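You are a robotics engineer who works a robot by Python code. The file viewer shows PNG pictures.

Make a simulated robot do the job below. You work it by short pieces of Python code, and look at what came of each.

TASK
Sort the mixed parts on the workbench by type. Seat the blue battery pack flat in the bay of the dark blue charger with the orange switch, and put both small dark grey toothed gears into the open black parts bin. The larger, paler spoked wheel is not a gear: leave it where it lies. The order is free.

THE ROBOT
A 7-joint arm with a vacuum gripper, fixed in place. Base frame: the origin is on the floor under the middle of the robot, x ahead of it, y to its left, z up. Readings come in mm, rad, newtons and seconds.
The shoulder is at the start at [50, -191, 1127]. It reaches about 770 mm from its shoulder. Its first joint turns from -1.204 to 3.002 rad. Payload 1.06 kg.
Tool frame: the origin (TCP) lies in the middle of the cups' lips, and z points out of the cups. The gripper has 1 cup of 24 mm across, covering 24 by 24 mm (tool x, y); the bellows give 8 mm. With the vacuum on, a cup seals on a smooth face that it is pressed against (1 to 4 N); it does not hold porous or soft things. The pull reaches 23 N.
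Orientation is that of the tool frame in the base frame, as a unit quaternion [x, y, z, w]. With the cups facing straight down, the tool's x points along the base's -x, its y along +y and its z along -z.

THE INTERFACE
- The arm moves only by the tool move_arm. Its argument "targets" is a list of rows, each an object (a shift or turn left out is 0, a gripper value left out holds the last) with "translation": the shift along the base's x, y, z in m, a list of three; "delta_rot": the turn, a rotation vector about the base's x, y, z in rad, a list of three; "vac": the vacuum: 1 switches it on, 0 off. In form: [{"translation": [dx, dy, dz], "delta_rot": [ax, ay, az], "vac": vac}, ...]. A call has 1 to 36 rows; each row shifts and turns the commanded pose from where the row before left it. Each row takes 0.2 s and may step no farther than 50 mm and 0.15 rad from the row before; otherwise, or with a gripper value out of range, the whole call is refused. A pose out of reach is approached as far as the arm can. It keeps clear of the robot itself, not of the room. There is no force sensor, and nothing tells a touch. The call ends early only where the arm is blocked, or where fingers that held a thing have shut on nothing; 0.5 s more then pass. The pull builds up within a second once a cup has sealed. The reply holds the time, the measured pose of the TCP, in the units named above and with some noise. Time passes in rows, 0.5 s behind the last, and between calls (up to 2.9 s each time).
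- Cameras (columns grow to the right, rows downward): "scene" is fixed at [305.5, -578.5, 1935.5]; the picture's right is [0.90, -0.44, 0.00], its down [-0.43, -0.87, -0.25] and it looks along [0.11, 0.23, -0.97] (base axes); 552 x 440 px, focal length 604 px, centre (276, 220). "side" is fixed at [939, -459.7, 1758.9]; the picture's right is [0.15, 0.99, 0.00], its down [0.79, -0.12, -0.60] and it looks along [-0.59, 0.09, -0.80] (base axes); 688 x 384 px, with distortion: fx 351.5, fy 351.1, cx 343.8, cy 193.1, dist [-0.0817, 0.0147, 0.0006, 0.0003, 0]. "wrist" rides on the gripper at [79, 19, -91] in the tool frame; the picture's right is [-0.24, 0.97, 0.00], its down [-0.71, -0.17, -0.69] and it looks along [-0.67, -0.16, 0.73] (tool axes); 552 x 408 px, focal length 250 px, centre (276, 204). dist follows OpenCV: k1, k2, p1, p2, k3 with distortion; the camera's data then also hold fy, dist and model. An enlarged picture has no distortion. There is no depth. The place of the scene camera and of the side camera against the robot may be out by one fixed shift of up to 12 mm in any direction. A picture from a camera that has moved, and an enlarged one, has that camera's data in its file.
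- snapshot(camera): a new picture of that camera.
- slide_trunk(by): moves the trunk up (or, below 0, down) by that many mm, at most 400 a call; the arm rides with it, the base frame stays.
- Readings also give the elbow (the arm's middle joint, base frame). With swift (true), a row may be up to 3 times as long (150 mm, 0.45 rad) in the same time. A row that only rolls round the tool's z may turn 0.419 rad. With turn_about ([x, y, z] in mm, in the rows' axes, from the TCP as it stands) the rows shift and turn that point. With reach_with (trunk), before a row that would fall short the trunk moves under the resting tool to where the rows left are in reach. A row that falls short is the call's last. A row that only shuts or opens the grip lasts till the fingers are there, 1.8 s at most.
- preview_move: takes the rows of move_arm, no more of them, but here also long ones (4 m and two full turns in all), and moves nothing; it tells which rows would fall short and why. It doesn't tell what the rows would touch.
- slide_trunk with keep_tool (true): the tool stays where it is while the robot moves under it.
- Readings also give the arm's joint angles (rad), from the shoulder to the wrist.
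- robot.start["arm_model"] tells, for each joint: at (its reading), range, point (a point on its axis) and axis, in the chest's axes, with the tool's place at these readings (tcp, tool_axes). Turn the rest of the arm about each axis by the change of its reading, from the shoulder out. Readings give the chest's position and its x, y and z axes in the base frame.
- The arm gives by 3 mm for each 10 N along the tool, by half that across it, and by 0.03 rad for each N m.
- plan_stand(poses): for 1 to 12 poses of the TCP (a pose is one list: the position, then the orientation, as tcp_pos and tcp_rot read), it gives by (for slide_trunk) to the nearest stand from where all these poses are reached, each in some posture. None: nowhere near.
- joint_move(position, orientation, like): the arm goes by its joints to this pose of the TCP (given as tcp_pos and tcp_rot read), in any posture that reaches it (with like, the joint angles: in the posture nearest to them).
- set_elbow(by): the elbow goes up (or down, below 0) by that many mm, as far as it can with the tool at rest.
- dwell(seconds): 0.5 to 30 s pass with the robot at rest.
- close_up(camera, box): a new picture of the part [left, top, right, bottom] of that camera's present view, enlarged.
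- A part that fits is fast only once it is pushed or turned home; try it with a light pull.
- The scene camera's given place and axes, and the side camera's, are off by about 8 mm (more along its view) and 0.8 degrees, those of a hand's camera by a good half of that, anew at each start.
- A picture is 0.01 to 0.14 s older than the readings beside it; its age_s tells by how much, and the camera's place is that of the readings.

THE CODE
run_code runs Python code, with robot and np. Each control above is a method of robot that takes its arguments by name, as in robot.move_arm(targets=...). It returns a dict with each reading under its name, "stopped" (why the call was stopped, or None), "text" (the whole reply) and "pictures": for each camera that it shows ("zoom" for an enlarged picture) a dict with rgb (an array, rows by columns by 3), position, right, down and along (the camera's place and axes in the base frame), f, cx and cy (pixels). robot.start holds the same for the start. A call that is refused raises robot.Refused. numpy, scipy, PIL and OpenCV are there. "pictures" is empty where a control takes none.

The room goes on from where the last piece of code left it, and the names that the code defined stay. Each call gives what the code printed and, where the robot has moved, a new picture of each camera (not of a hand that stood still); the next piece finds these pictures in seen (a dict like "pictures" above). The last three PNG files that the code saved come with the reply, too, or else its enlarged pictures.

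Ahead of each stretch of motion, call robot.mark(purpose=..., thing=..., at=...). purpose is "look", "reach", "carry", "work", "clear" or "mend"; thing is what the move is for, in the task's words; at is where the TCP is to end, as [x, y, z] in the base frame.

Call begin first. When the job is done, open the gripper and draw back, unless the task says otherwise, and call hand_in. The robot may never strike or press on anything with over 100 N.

Request:
begin()

```text
The code runs in /workdir/runs/start0.
t: 0.0
tcp_pos: [287.3, -178.1, 1286.0]
tcp_rot: [0.0, 1.0, 0.0, 0.001]
joint angles: [0.276, 2.466, 0.733, 1.639, -0.599, 1.848, -2.517]
elbow: [100.0, -362.1, 1368.8]
trunk travel left (down, up): [-418.0, 75.0]
chest position: [31.4, -0.5, 1134.3]
chest axes: [[0.9231, 0.0, -0.3845], [0.0, 1.0, 0.0], [0.3845, 0.0, 0.9231]]
at 0 s; pictures: scene, wrist, side
```

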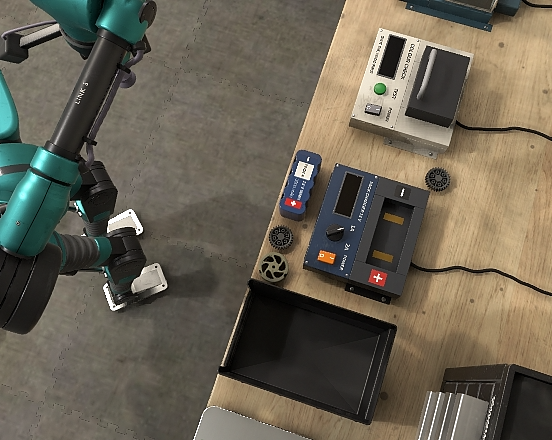

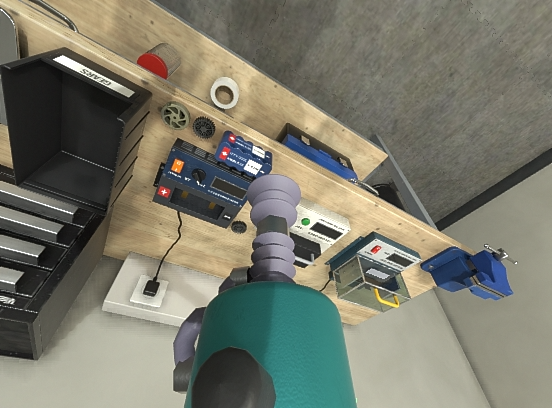

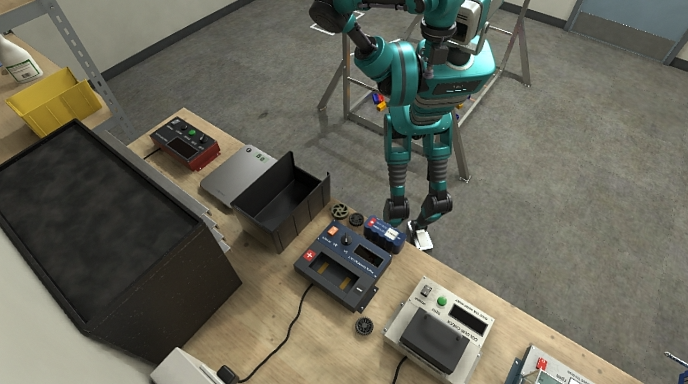

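```python
from PIL import Image
import json
print(robot.start.keys())
print(robot.start['arm_model'])
for k,p in robot.start['pictures'].items():
    print(k,{a:(b if a!='rgb' else b.shape) for a,b in p.items()})
Z={}
def zoom(cam,box,name):
    r=robot.close_up(camera=cam,box=box)
    p=r['pictures']['zoom']
    Z[name]=p
    Image.fromarray(p['rgb']).save(name+'.png')
    print(name,{a:(b if a!='rgb' else b.shape) for a,b in p.items()})
    return p
zoom('scene',[250,130,460,310],'s1')
zoom('side',[280,190,420,345],'d1')
zoom('wrist',[140,85,300,245],'w1')
```

```text
dict_keys(['stopped', 'text', 't', 'tcp_pos', 'tcp_rot', 'joint angles', 'elbow', 'trunk travel left (down, up)', 'chest position', 'chest axes', 'pictures', 'arm_model'])
{'at': [0.27541, 2.46563, 0.73286, 1.63886, -0.59778, 1.84778, -2.51589], 'range': [[-1.15192, 2.96706], [-0.40143, 2.56563], [-2.56563, 2.56563], [0.03491, 2.51327], [-2.86234, 2.86234], [-2.00713, 2.00713], [-3.00197, 3.00197]], 'point': [[20.0, -124.4, 0.0], [20.0, -191.4, 0.0], [0.8, -248.0, 67.9], [-26.7, -365.1, 243.8], [23.1, -331.9, 315.7], [107.4, -177.1, 406.9], [128.5, -177.1, 356.1]], 'axis': [[0.0, -1.0, 0.0], [-0.9623, 0.0, -0.272], [-0.2122, -0.6257, 0.7507], [-0.7702, 0.5798, 0.2656], [0.6145, 0.5632, 0.5524], [-0.5406, 0.8106, -0.2252], [0.3846, 0.0001, -0.9231]], 'slides': [False, False, False, False, False, False, False], 'tcp': [177.7, -177.1, 238.0], 'tool_axes': [[-0.9231, 0.0, -0.3846], [0.0, 1.0, 0.0001], [0.3846, 0.0001, -0.9231]]}
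scene {'position': array([ 305.5, -578.5, 1935.5]), 'right': array([ 0.8979, -0.4403,  0.    ]), 'down': array([-0.4258, -0.8683, -0.2544]), 'along': array([ 0.112 ,  0.2284, -0.9671]), 'f': 604.4, 'cx': 276.0, 'cy': 220.0, 'age_s': 0.09, 'rgb': (440, 552, 3)}
wrist {'position': array([ 208.4, -158.3, 1376.8]), 'right': array([0.2366, 0.9716, 0.0015]), 'down': array([ 0.7074, -0.1733,  0.6852]), 'along': array([ 0.666 , -0.161 , -0.7284]), 'f': 249.9, 'cx': 276.0, 'cy': 204.0, 'age_s': 0.051, 'rgb': (408, 552, 3)}
side {'position': array([ 939. , -459.7, 1758.9]), 'right': array([0.147 , 0.9891, 0.    ]), 'down': array([ 0.7905, -0.1175, -0.6011]), 'along': array([-0.5945,  0.0884, -0.7992]), 'f': 351.5, 'cx': 343.8, 'cy': 193.1, 'fy': 351.1, 'dist': array([-0.0817,  0.0147,  0.0006,  0.0003,  0.    ]), 'model': 'radial', 'age_s': 0.093, 'rgb': (384, 688, 3)}
s1 {'position': array([ 305.5, -578.5, 1935.5]), 'right': array([ 0.8979, -0.4403,  0.    ]), 'down': array([-0.4258, -0.8683, -0.2544]), 'along': array([ 0.112 ,  0.2284, -0.9671]), 'f': 1477.5, 'cx': 82.9, 'cy': 220.0, 'age_s': 0.09, 'rgb': (440, 552, 3)}
d1 {'position': array([ 939. , -459.7, 1758.9]), 'right': array([0.147 , 0.9891, 0.    ]), 'down': array([ 0.7905, -0.1175, -0.6011]), 'along': array([-0.5945,  0.0884, -0.7992]), 'f': 850.4, 'cx': 328.6, 'cy': 7.5, 'age_s': 0.093, 'rgb': (382, 688, 3)}
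w1 {'position': array([ 208.4, -158.3, 1376.8]), 'right': array([0.2366, 0.9716, 0.0015]), 'down': array([ 0.7074, -0.1733,  0.6852]), 'along': array([ 0.666 , -0.161 , -0.7284]), 'f': 637.3, 'cx': 418.8, 'cy': 303.4, 'age_s': 0.051, 'rgb': (408, 552, 3)}
at 0 s; pictures: s1.png, d1.png, w1.png
```

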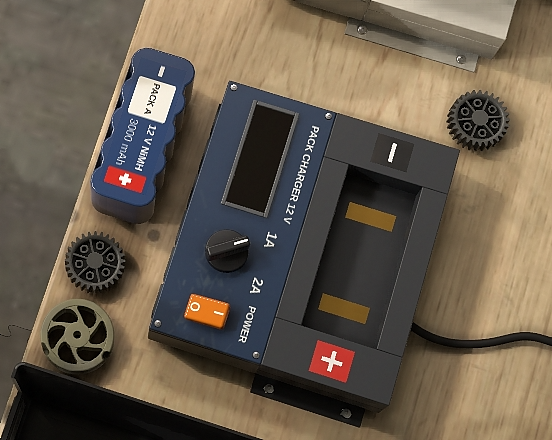

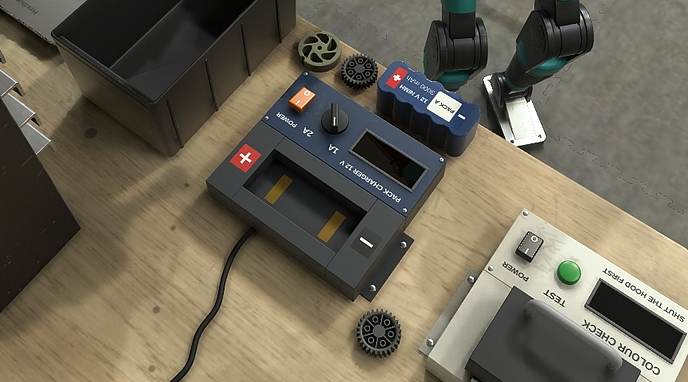

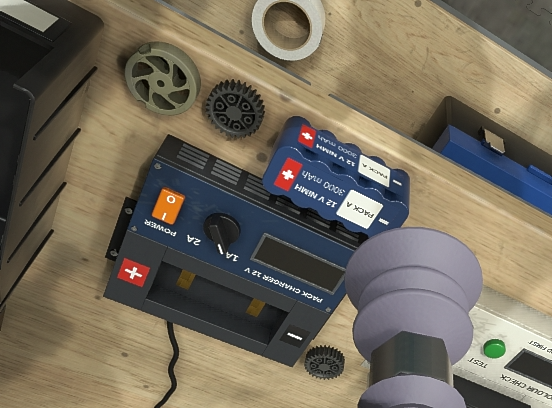

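```python
def zoom(cam,box,name,scale=2):
    r=robot.close_up(camera=cam,box=box)
    p=dict(r['pictures']['zoom'])
    im=Image.fromarray(p['rgb'])
    if scale!=1:
        im=im.resize((im.width*scale,im.height*scale),Image.LANCZOS)
        p['f']*=scale; p['cx']*=scale; p['cy']*=scale; p['rgb']=np.array(im)
    Z[name]=p
    im.save(name+'.png')
    print(name,p['f'],p['cx'],p['cy'],p['rgb'].shape)
    return p
zoom('scene',[255,143,355,228],'sb')
zoom('side',[355,208,415,260],'db')
zoom('wrist',[205,122,285,185],'wb')
```

```text
sb 6257.8 251.8 797.2 (880, 1104, 3)
db 5128.2 83.6 -218.2 (764, 1376, 3)
wb 3237.2 953.6 1062.0 (816, 1104, 3)
at 0 s; pictures: sb.png, db.png, wb.png
```

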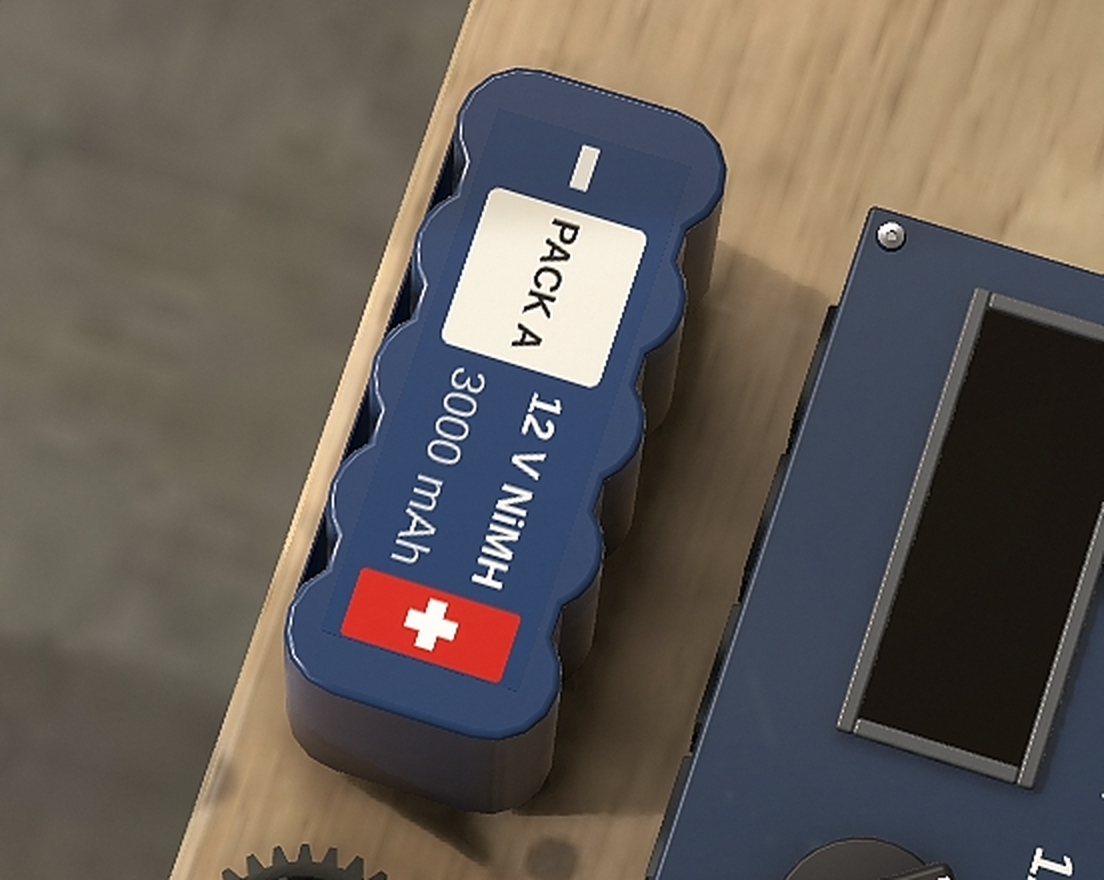

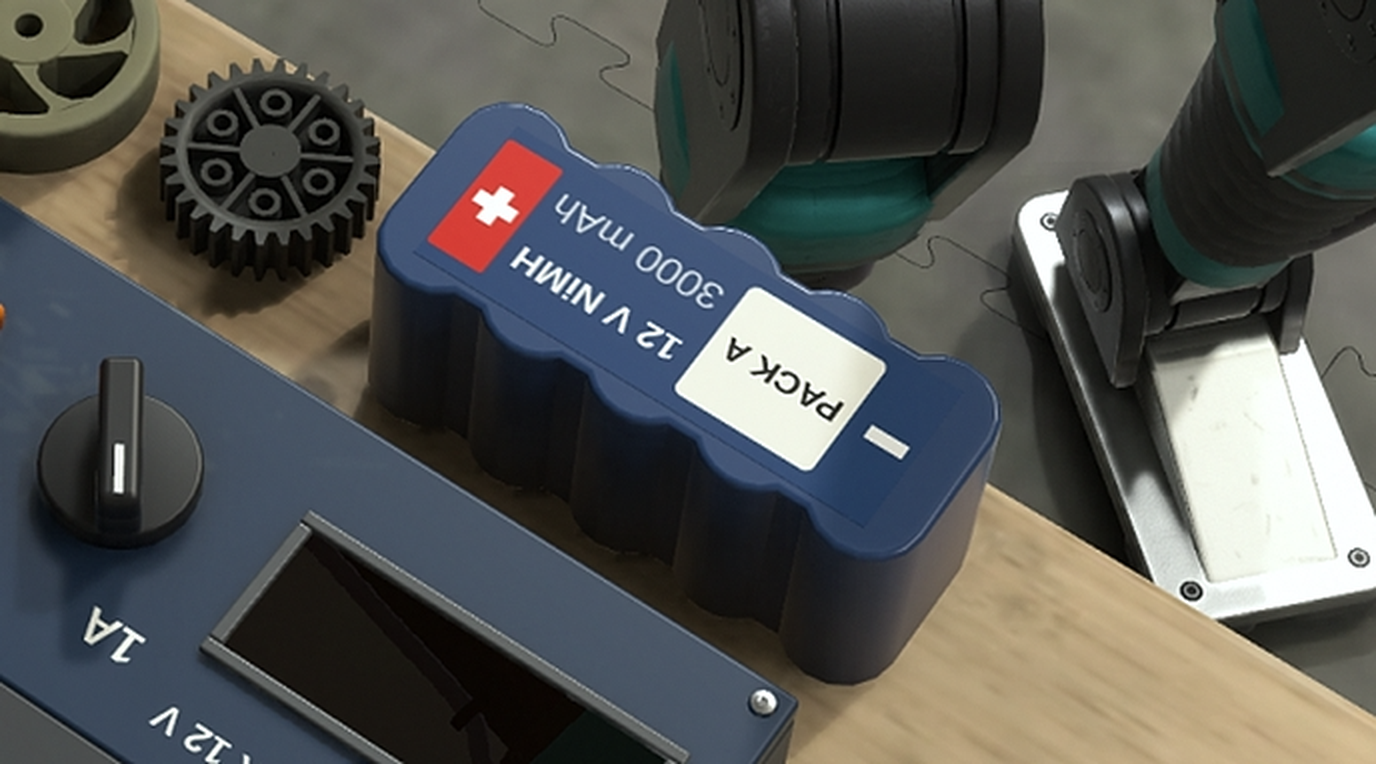

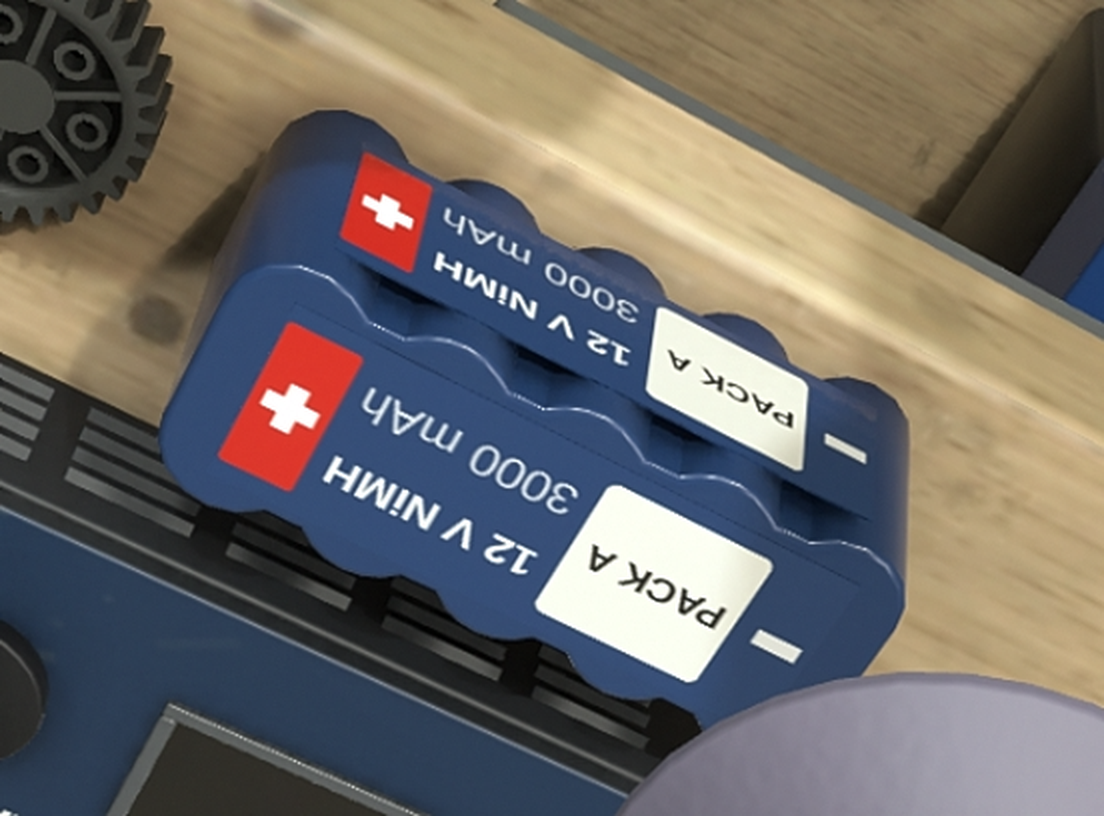

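```python
zoom('scene',[300,155,445,305],'sc')
zoom('side',[290,215,400,315],'dc')
zoom('wrist',[148,130,258,240],'wc')
```

```text
sc 3546.0 -14.2 381.4 (880, 1104, 3)
dc 2647.2 678.8 -165.0 (764, 1376, 3)
wc 1854.0 1093.6 549.0 (816, 1104, 3)
at 0 s; pictures: sc.png, dc.png, wc.png
```

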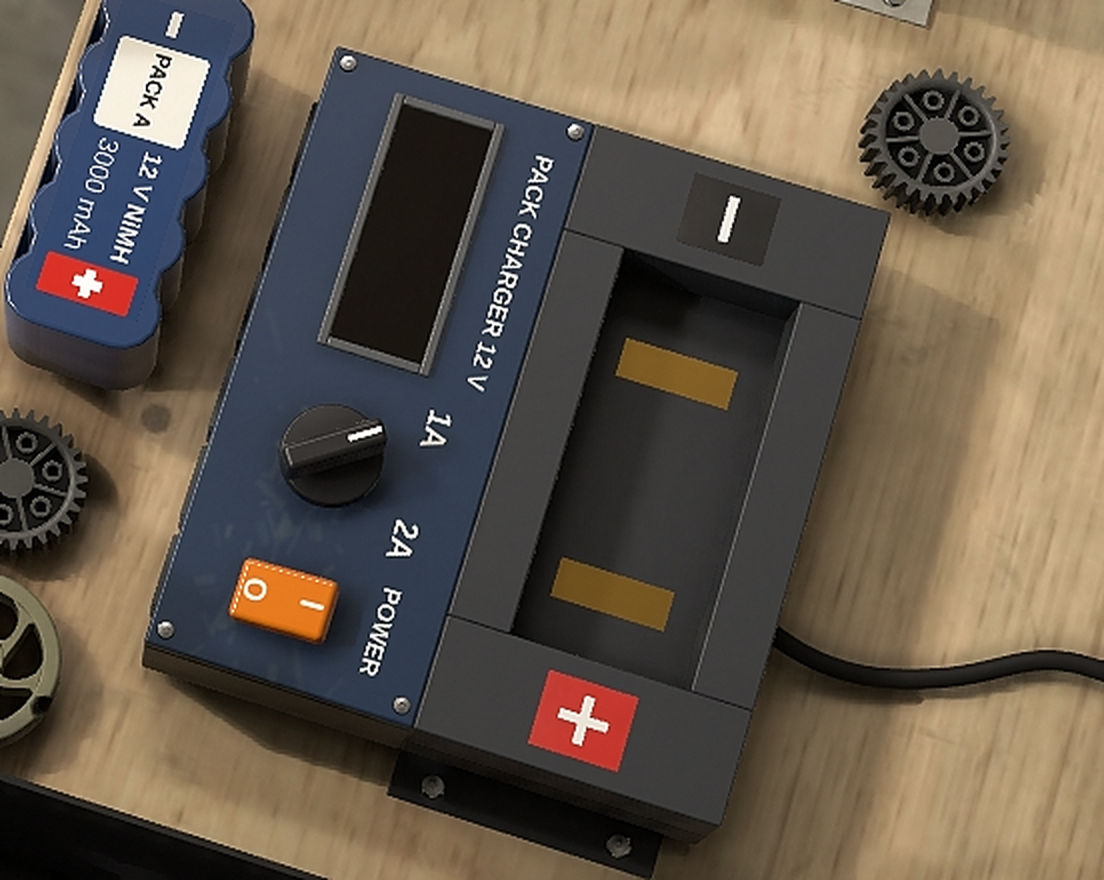

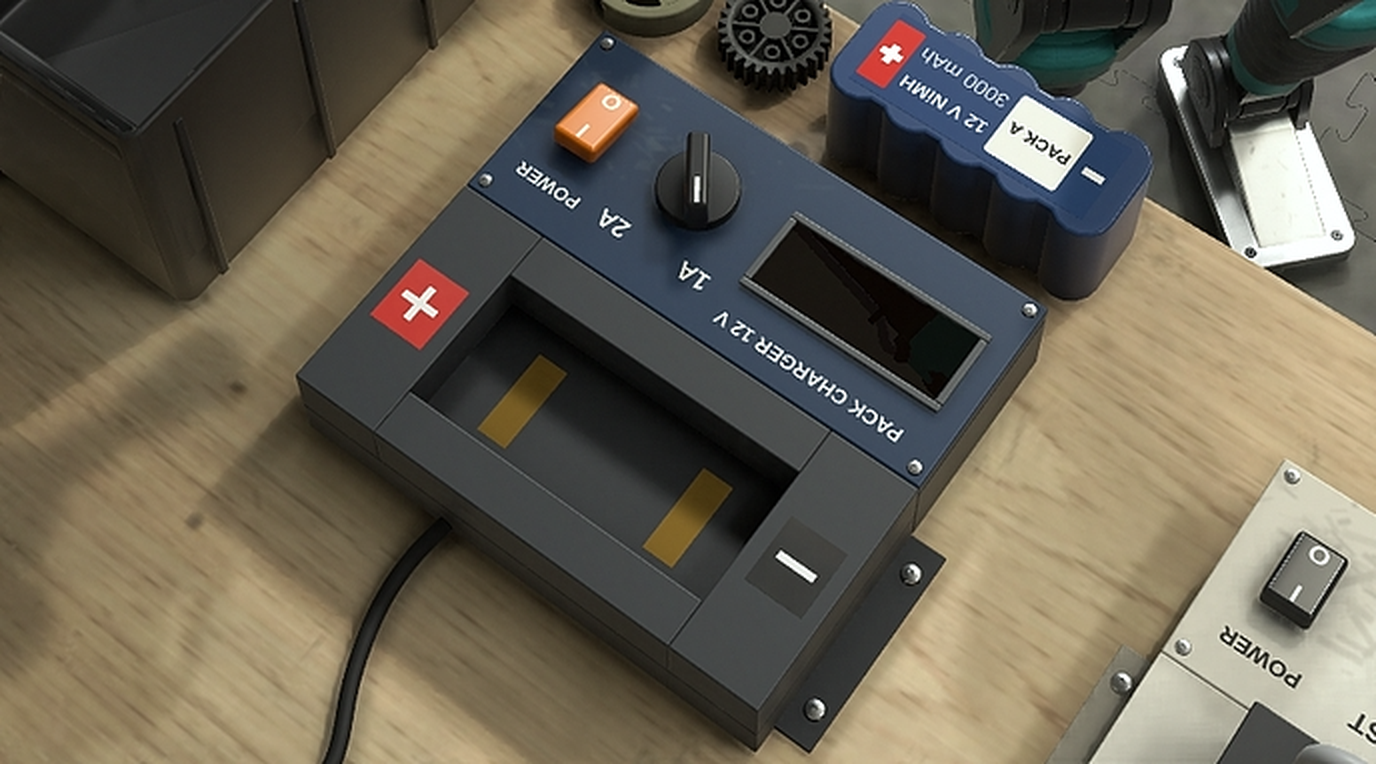

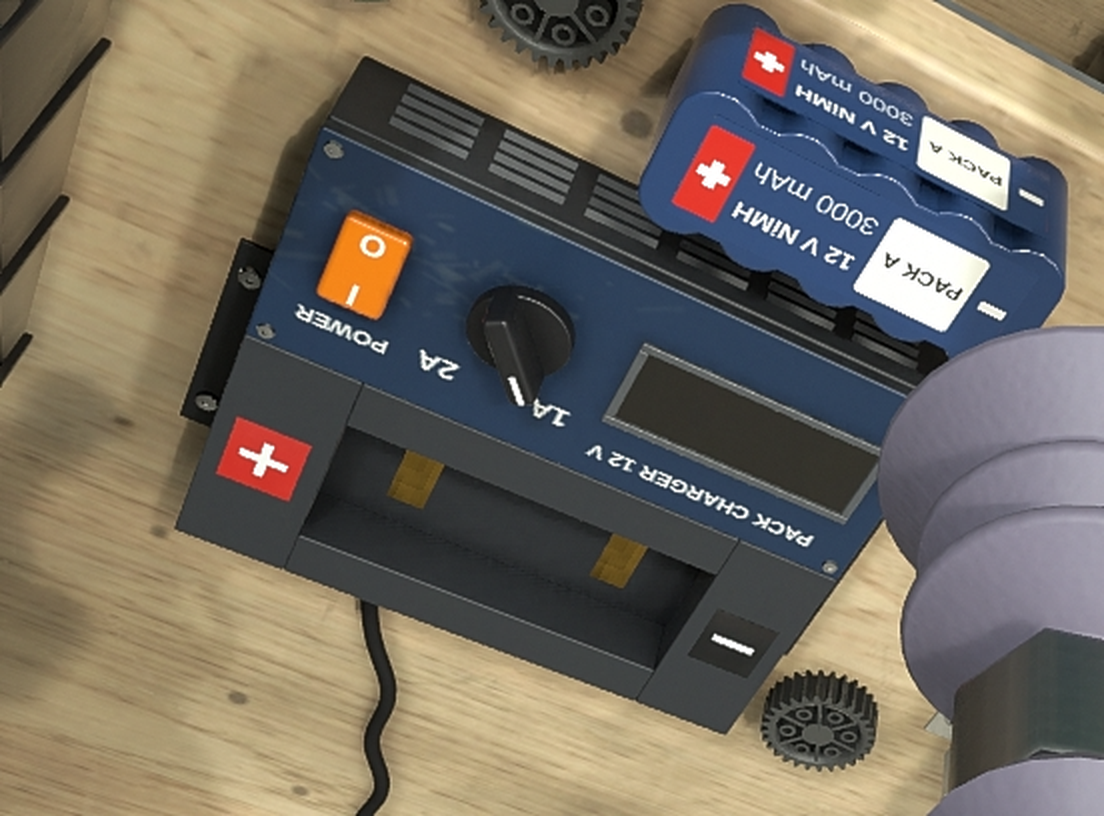

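```python
zoom('scene',[205,215,415,435],'sn')
zoom('side',[222,140,372,260],'dn')
zoom('wrist',[0,35,230,225],'wn')
```

```text
sn 2417.8 416.0 20.0 (880, 1104, 3)
dn 2209.6 986.8 338.0 (764, 1376, 3)
wn 1073.4 1185.4 725.8 (816, 1104, 3)
at 0 s; pictures: sn.png, dn.png, wn.png
```

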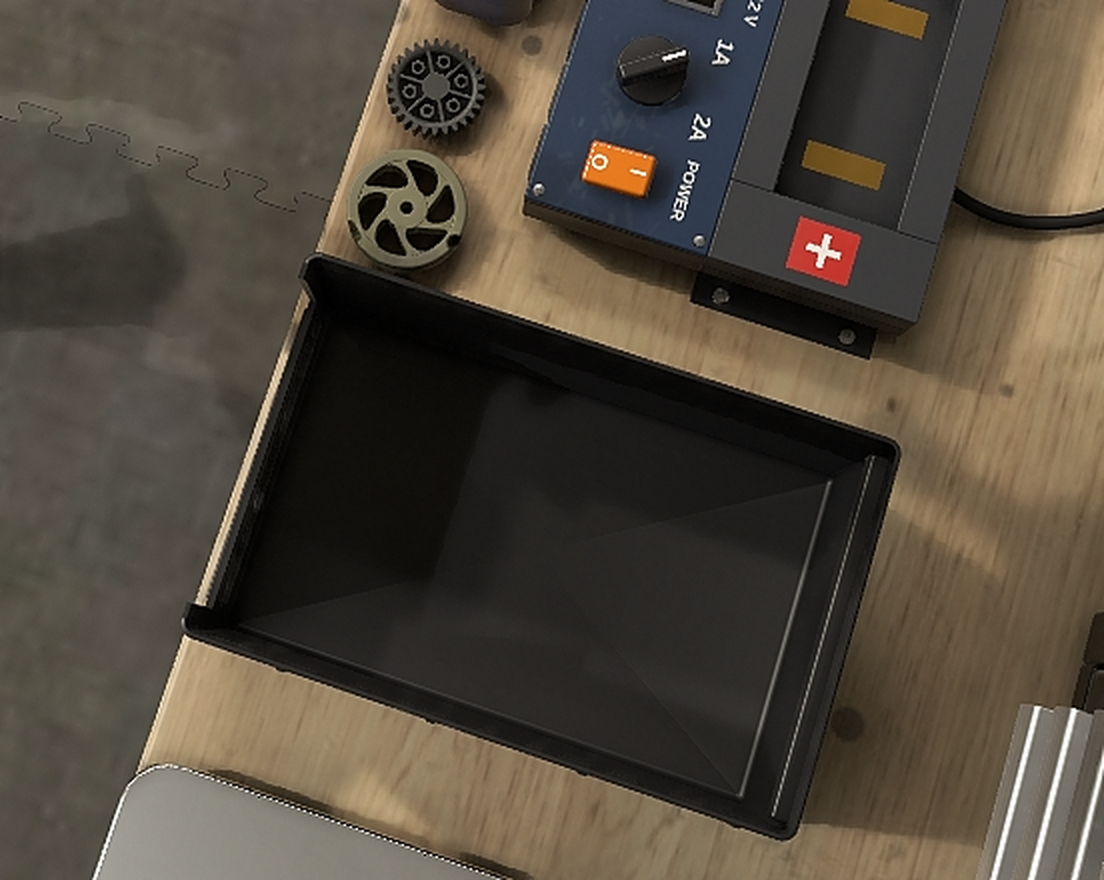

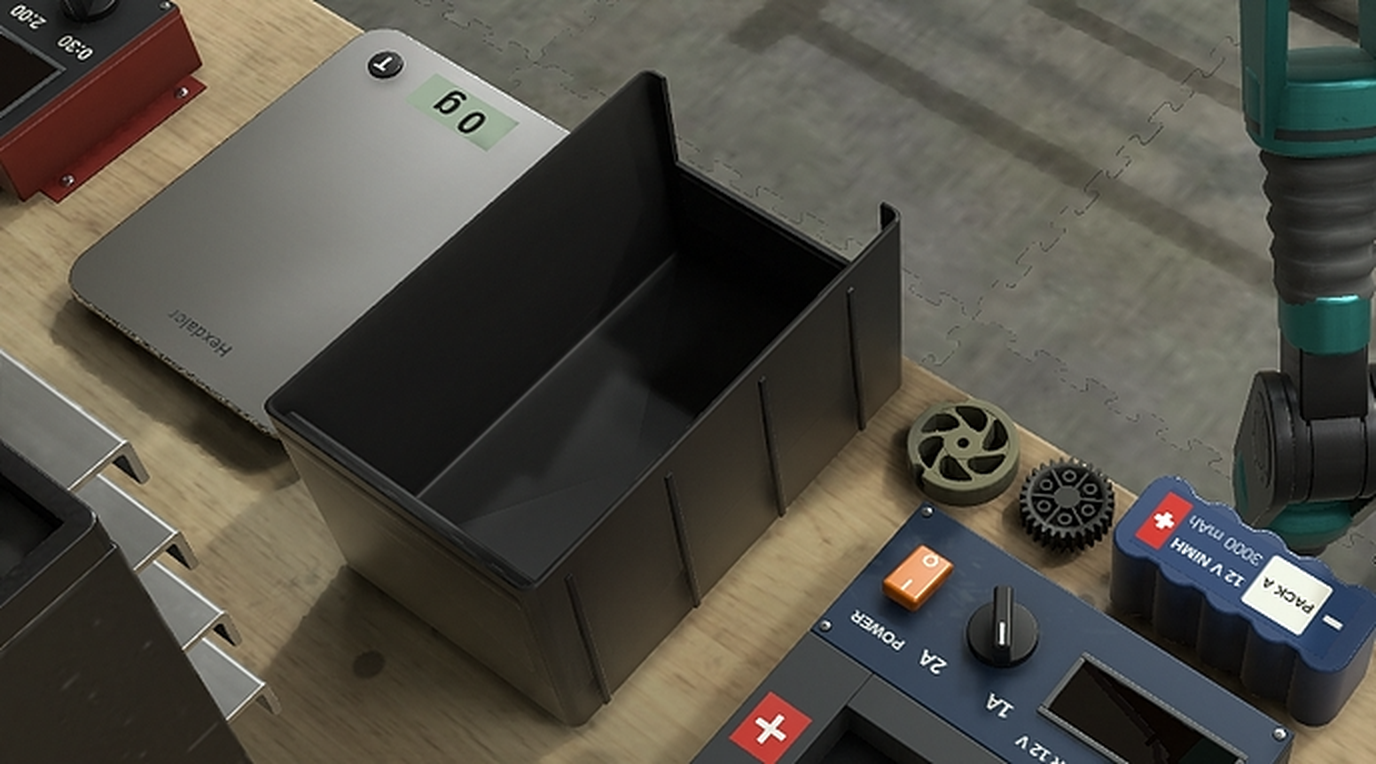

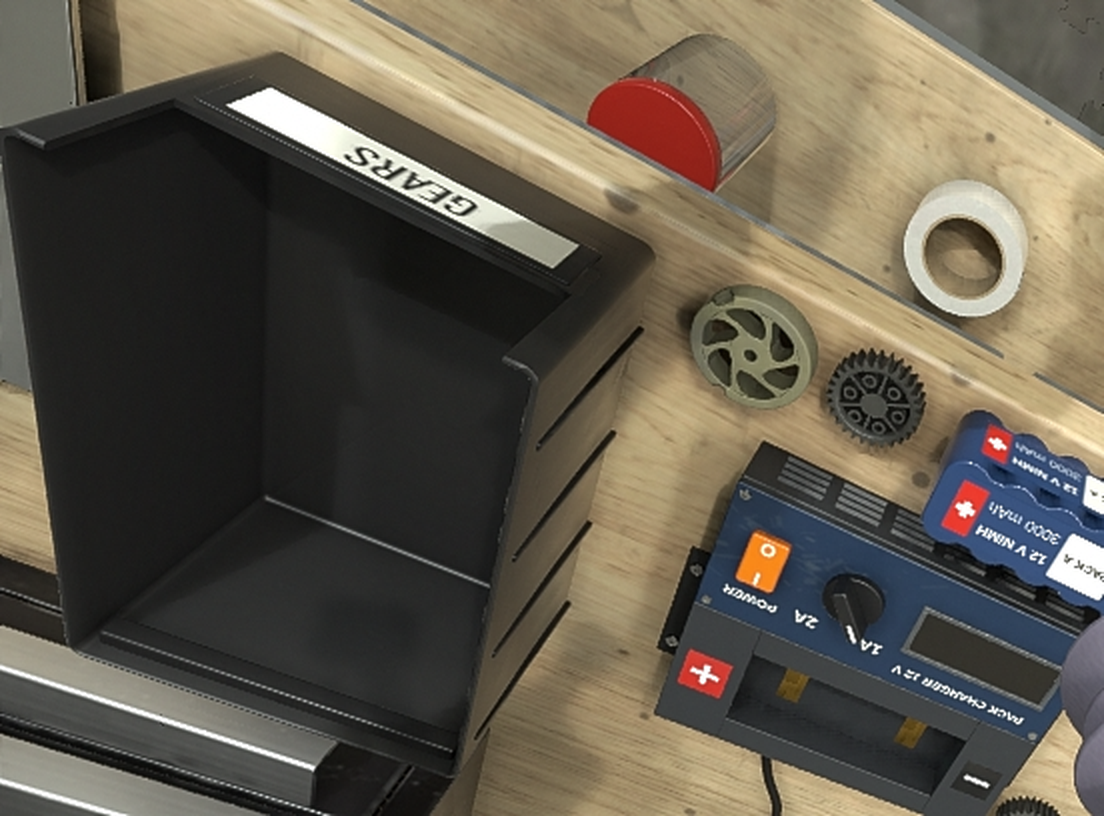

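```python
from scipy.spatial.transform import Rotation as Rot
from scipy.optimize import least_squares
np.set_printoptions(precision=2,suppress=True,linewidth=150)
OBS={
'bat_plus':dict(sb=(431,624),db=(495,205),wb=(289,409)),
'bat_minus':dict(sb=(585,168),db=(886,442),wb=(777,646)),
'bat_r1':dict(sb=(362,568),db=(562,167),wb=(363,356)),
'bat_r2':dict(sb=(520,615),db=(482,273),wb=(292,492)),
'bat_r3':dict(sb=(500,683),db=(429,241),wb=(219,455)),
'bat_r4':dict(sb=(341,634),db=(512,139),wb=(290,322)),
'scA':dict(sc=(165,629),dc=(607,42),wc=(333,150)),
'scB':dict(sc=(401,705),dc=(486,180),wc=(265,330)),
'scC':dict(sc=(575,131),dc=(915,467),wc=(829,567)),
'scD':dict(sc=(347,63),dc=(1030,310)),
'ch_plus':dict(sc=(583,720),dc=(420,304),wc=(262,459)),
'ch_minus':dict(sc=(729,219),dc=(796,566),wc=(733,644)),
'bay_pn':dict(sc=(511,633),dc=(511,276),wc=(347,425)),
'bay_pf':dict(sc=(692,690),dc=(411,392),wc=(299,535)),
'bay_mf':dict(sc=(802,303),dc=(700,600),wc=(655,668)),
'bay_mn':dict(sc=(624,247),dc=(799,472),wc=(714,574)),
'ch_mf':dict(sc=(890,213),dc=(757,711),wc=(726,734)),
'ch_pf':dict(sc=(722,826),dc=(297,375),wc=(175,527)),
'g2':dict(sc=(938,136),wc=(818,735),d1=(378,331)),
'g1':dict(sn=(436,86),db=(270,151),wn=(874,404)),
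'wheel':dict(sn=(408,208),dn=(963,443),wn=(751,355)),
'au1p':dict(sc=(665,631),dc=(478,430),wc=(387,495)),
'au1m':dict(sc=(674,592),dc=(503,448),wc=(421,508)),
'au2p':dict(sc=(728,409),dc=(643,549),wc=(591,575)),
'au2m':dict(sc=(738,373),dc=(670,568),wc=(625,588)),
'bin_fl':dict(sn=(898,444),dn=(530,592),wn=(455,775)),
'bin_fr':dict(sn=(793,840),dn=(266,405),wn=(70,648)),
'bin_nl':dict(sn=(314,255),dn=(898,208),wn=(533,372)),
'bin_nr':dict(sn=(184,633),dn=(643,70),wn=(3,132)),
}
CI={'s':0,'d':1,'w':2}
def campose(name,c):
    p=Z[name]; i=CI[name[0]]
    R=np.array([p['right'],p['down'],p['along']]).T
    d=c[6*i:6*i+6]
    pos=np.array(p['position'])+R@d[:3]+(c[18:21] if i<2 else 0)
    return pos,R@Rot.from_rotvec(d[3:]).as_matrix()
def proj(name,X,c):
    pos,R=campose(name,c); p=Z[name]
    v=(np.asarray(X)-pos)@R
    return np.stack([p['cx']+p['f']*v[...,0]/v[...,2],p['cy']+p['f']*v[...,1]/v[...,2]],-1)
def ray(name,uv,c):
    pos,R=campose(name,c); p=Z[name]
    d=R@np.array([(uv[0]-p['cx'])/p['f'],(uv[1]-p['cy'])/p['f'],1]); return pos,d/np.linalg.norm(d)
def tri(o,c):
    A=np.zeros((3,3));b=np.zeros(3)
    for n,uv in o.items():
        p,d=ray(n,uv,c); M=np.eye(3)-np.outer(d,d);A+=M;b+=M@p
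    return np.linalg.solve(A,b)
def onz(name,uv,z,c):
    p,d=ray(name,uv,c); return p+d*(z-p[2])/d[2]
def bundle(extra=None):
    names=list(OBS)
    x0=np.concatenate([np.zeros(21)]+[tri(OBS[n],np.zeros(21)) for n in names])
    sig=np.array([4,4,7]+[.008]*3+[4,4,7]+[.008]*3+[2.5,2.5,4]+[.005]*3+[6,6,6])
    def res(x):
        c=x[:21];P=dict(zip(names,x[21:].reshape(-1,3)))
        r=[c/sig]
        for n in names:
            for k,uv in OBS[n].items():
                s=5 if n.startswith('bin') else 1.2
                r.append((proj(k,P[n],c)-uv)/s)
        for grp in (['bay_pn','bay_pf','bay_mf','bay_mn','ch_mf','ch_pf','ch_plus','ch_minus'],['g1','g2'],['bat_plus','bat_minus','bat_r1','bat_r2','bat_r3','bat_r4']):
            z=np.array([P[g][2] for g in grp]); r.append((z-z.mean())/0.3)
        if extra: r.append(extra(c,P))
        return np.concatenate(r)
    s=least_squares(res,x0,x_scale='jac')
    cov=np.linalg.inv(s.jac.T@s.jac); sd=np.sqrt(np.diag(cov))
    print('cost',2*s.cost,len(s.fun)-len(x0))
    return s.x[:21],dict(zip(names,s.x[21:].reshape(-1,3))),dict(zip(names,sd[21:].reshape(-1,3)))
C,P,SD=bundle()
print(C[:18].reshape(3,6)*[1,1,1,57.3,57.3,57.3],C[18:])
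for n in P: print(n,P[n],SD[n],[np.round(proj(k,P[n],C)-uv,1).tolist() for k,uv in OBS[n].items()])
zoom('wrist',[215,160,335,300],'wcup')
```

```text
cost 59.11969328101089 101
[[-3.12 -1.41 -3.92  0.19 -0.71  0.66]
 [-1.39  0.55  1.06 -0.16 -0.6   0.07]
 [-0.12  0.44  2.41  0.06 -0.06 -0.36]] [-5.23  2.01  2.23]
bat_plus [ 442.15 -319.11  951.62] [3.46 2.95 5.07] [[0.5, 0.8], [0.3, -0.2], [0.5, -0.3]]
bat_minus [ 501.54 -259.32  951.45] [3.68 2.86 5.07] [[-0.2, -0.1], [0.1, 0.1], [-0.2, 0.1]]
bat_r1 [ 436.15 -305.19  951.65] [3.43 2.9  5.07] [[-1.0, 0.3], [0.8, 1.3], [-0.7, 0.2]]
bat_r2 [ 456.1  -324.23  951.52] [3.51 2.97 5.07] [[1.0, -0.1], [0.3, -0.5], [-0.1, -0.7]]
bat_r3 [ 447.69 -332.82  951.21] [3.48 3.   5.07] [[-0.6, -0.8], [-1.2, -0.4], [0.2, 0.7]]
bat_r4 [ 428.25 -313.57  951.49] [3.41 2.92 5.07] [[0.2, -1.3], [-1.6, -0.1], [0.2, -0.5]]
scA [ 416.51 -418.67  942.43] [3.44 3.35 5.17] [[0.4, 0.3], [0.9, -0.1], [-0.3, -0.1]]
scB [ 466.39 -468.27  941.62] [3.66 3.64 5.18] [[0.3, 0.4], [0.1, -0.4], [0.5, 0.0]]
scC [ 593.81 -340.03  942.18] [4.17 3.18 5.17] [[0.0, 0.7], [-0.3, -0.3], [1.0, 0.4]]
scD [ 543.88 -290.26  941.68] [3.9  2.99 5.21] [[-0.0, -0.0], [-0.1, 0.0]]
ch_plus [ 510.66 -495.38  940.85] [3.86 3.83 5.19] [[0.8, 0.9], [0.0, -0.4], [1.2, -0.8]]
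ch_minus [ 621.17 -384.03  940.93] [4.35 3.37 5.19] [[-0.5, 0.5], [-0.0, 1.1], [0.3, -0.7]]
bay_pn [ 504.62 -463.69  940.68] [3.81 3.64 5.19] [[0.2, -0.6], [-0.5, -0.2], [-0.1, -0.3]]
bay_pf [ 542.51 -501.34  940.67] [4.02 3.88 5.2 ] [[-0.0, -0.3], [-0.8, -0.3], [0.4, -0.0]]
bay_mf [ 627.49 -415.71  940.51] [4.4  3.52 5.2 ] [[-1.2, -0.3], [0.9, 0.6], [-1.8, 1.6]]
bay_mn [ 589.45 -377.85  940.8 ] [4.17 3.31 5.19] [[-0.1, 1.2], [-0.7, -0.1], [2.0, 0.3]]
ch_mf [ 664.69 -403.64  940.62] [4.61 3.51 5.2 ] [[0.2, -0.1], [0.1, -0.3], [-0.2, 0.2]]
ch_pf [ 530.78 -538.74  940.52] [4.  4.1 5.2] [[-0.9, -0.6], [-0.7, -0.1], [-0.3, 1.2]]
g2 [ 699.8  -384.56  914.46] [4.89 3.51 5.44] [[0.6, -0.2], [-0.2, -1.1], [0.7, -0.1]]
g1 [ 400.77 -353.74  914.28] [3.4  3.09 5.43] [[-0.1, 0.6], [0.3, -0.2], [-0.2, 0.9]]
wheel [ 365.66 -396.48  915.56] [3.32 3.26 5.44] [[-0.4, -0.1], [0.3, 0.4], [-0.5, 0.2]]
au1p [ 549.46 -480.98  918.89] [4.05 3.79 5.38] [[0.1, -0.4], [-0.5, -0.1], [0.1, -0.3]]
au1m [ 557.3  -472.6   919.22] [4.08 3.75 5.38] [[0.6, 1.3], [1.3, -0.4], [0.4, 0.3]]
au2p [ 599.17 -430.95  918.55] [4.27 3.58 5.39] [[0.2, -0.4], [-0.1, -0.1], [-0.2, -0.3]]
au2m [ 607.27 -422.59  918.74] [4.31 3.55 5.39] [[0.1, -0.6], [1.4, 0.6], [-2.1, -0.5]]
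bin_fl [ 482.32 -578.19 1024.57] [3.99 4.42 5.09] [[0.3, 0.3], [0.2, -0.3], [0.2, -0.1]]
bin_fr [ 378.73 -683.49 1025.16] [3.79 5.11 5.08] [[-1.5, 0.1], [-0.9, 0.4], [0.5, 0.9]]
bin_nl [ 316.8  -415.47 1026.85] [3.35 3.45 5.03] [[-3.9, 0.3], [2.0, 4.1], [-2.3, 2.2]]
bin_nr [ 215.01 -520.61 1025.5 ] [3.41 4.07 4.98] [[2.6, -0.8], [2.3, 1.5], [-1.8, -1.2]]
wcup 1456.8 557.8 256.4 (816, 1104, 3)
at 0 s; pictures: wcup.png
```

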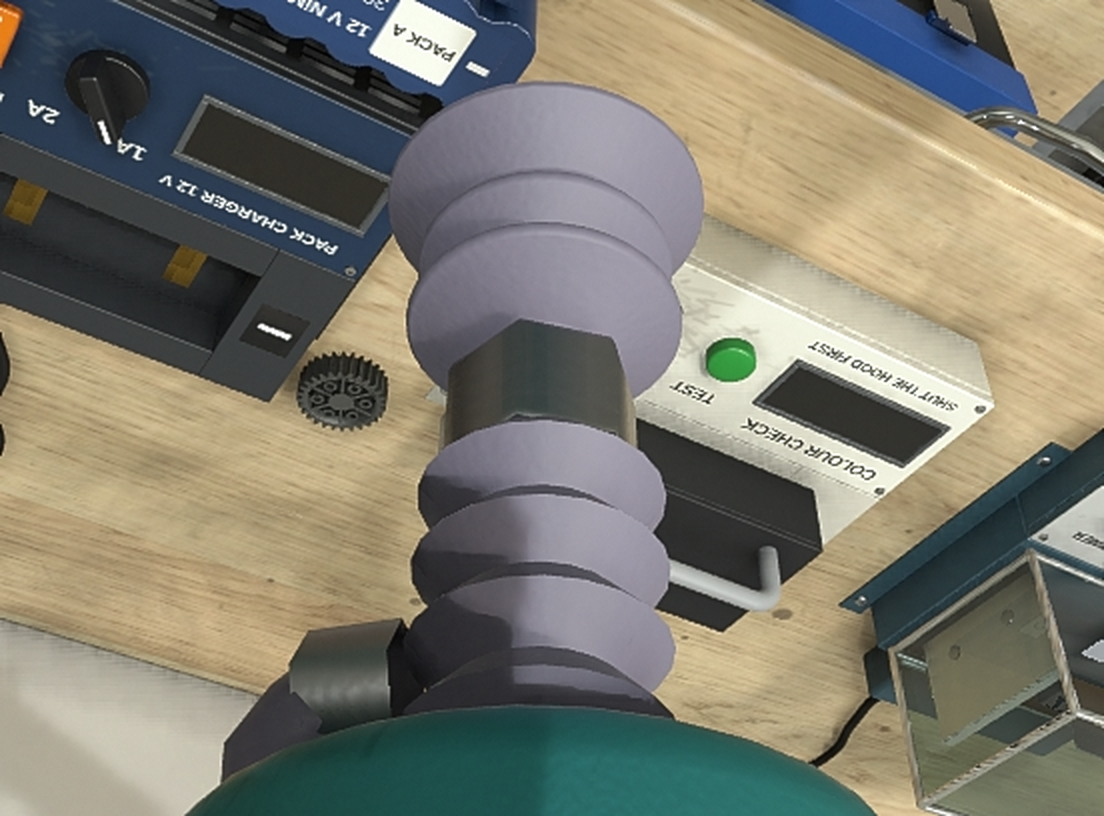

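```python
import cv2
from PIL import ImageDraw
R0=Rot.from_quat([0,1,0,0])
def quat(yaw): return (Rot.from_euler('z',yaw,degrees=True)*R0).as_quat()
def pose(p,yaw): return [float(a) for a in p]+[float(a) for a in quat(yaw)]
# rectified top views
def rect(name,center,ang,z,w,h,c,s=8):
    u=np.array([np.cos(ang),np.sin(ang),0]);v=np.array([-np.sin(ang),np.cos(ang),0])
    a,b=np.meshgrid((np.arange(w*s)+.5)/s-w/2,h/2-(np.arange(h*s)+.5)/s)
    X=np.array([center[0],center[1],z])+a[...,None]*u+b[...,None]*v
    uv=(proj(name,X,c)-.5).astype(np.float32)
    return cv2.remap(Z[name]['rgb'],uv[...,0],uv[...,1],cv2.INTER_LINEAR)
bc=(P['bat_plus']+P['bat_minus'])/2; d=P['bat_minus']-P['bat_plus']; ba=np.arctan2(d[1],d[0]); print(bc,np.degrees(ba))
yc=np.mean([P[k] for k in ['bay_pn','bay_pf','bay_mf','bay_mn']],0); d=P['bay_mf']+P['bay_mn']-P['bay_pf']-P['bay_pn']; ya=np.arctan2(d[1],d[0]); print(yc,np.degrees(ya),np.linalg.norm(d)/2,np.linalg.norm(P['bay_mf']-P['bay_mn']))
Image.fromarray(np.vstack([rect(n,bc,ba,bc[2],140,60,C) for n in ['sb','db']])).save('r.png')
binc=np.mean([P[k] for k in P if k.startswith('bin')],0); print(binc)
poses={'bat':pose(bc,-31),'bath':pose(bc+[0,0,90],-31),'bay':pose([*yc[:2],965],-31),'bayh':pose([*yc[:2],1040],-31),'g2':pose(P['g2']-[0,0,5],-31),'g2h':pose(P['g2']+[0,0,80],-31),'g1':pose(P['g1'],-31),'bin':pose([*binc[:2],918],-31),'binh':pose([*binc[:2],1070],-31)}
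for k,v in poses.items(): print(k,robot.plan_stand(poses=[v])['text'])
print(robot.plan_stand(poses=list(poses.values())))
t=np.linspace(0,2*np.pi,200); X=np.array(robot.start['tcp_pos'])+12*np.stack([np.cos(t),np.sin(t),0*t],1)
for c in (np.zeros(21),C):
    uv=proj('wcup',X,c); print(uv.min(0),uv.max(0))
zoom('side',[290,0,500,130],'drob')
zoom('scene',[0,0,276,440],'srob')
```

```text
[ 471.84 -289.22  951.54] 45.1913664584461
[ 566.02 -439.65  940.66] 45.279807687110804 120.65890936261772 53.67012543880197
[ 348.21 -549.44 1025.52]
bat by: 0.0
bath by: 0.0
bay by: None
bayh by: None
g2 by: None
g2h by: None
g1 by: 0.0
bin by: 0.0
binh by: 0.0
{'stopped': None, 'text': 'by: None', 'by': None, 'pictures': {}}
[405.55 106.29] [693.07 320.99]
[405.83  98.73] [699.16 318.64]
drob 1944.8 390.8 1115.2 (764, 1376, 3)
srob 1208.8 552.0 440.0 (880, 1104, 3)
at 0 s; pictures: scene, wrist, side, r.png, drob.png, srob.png
```

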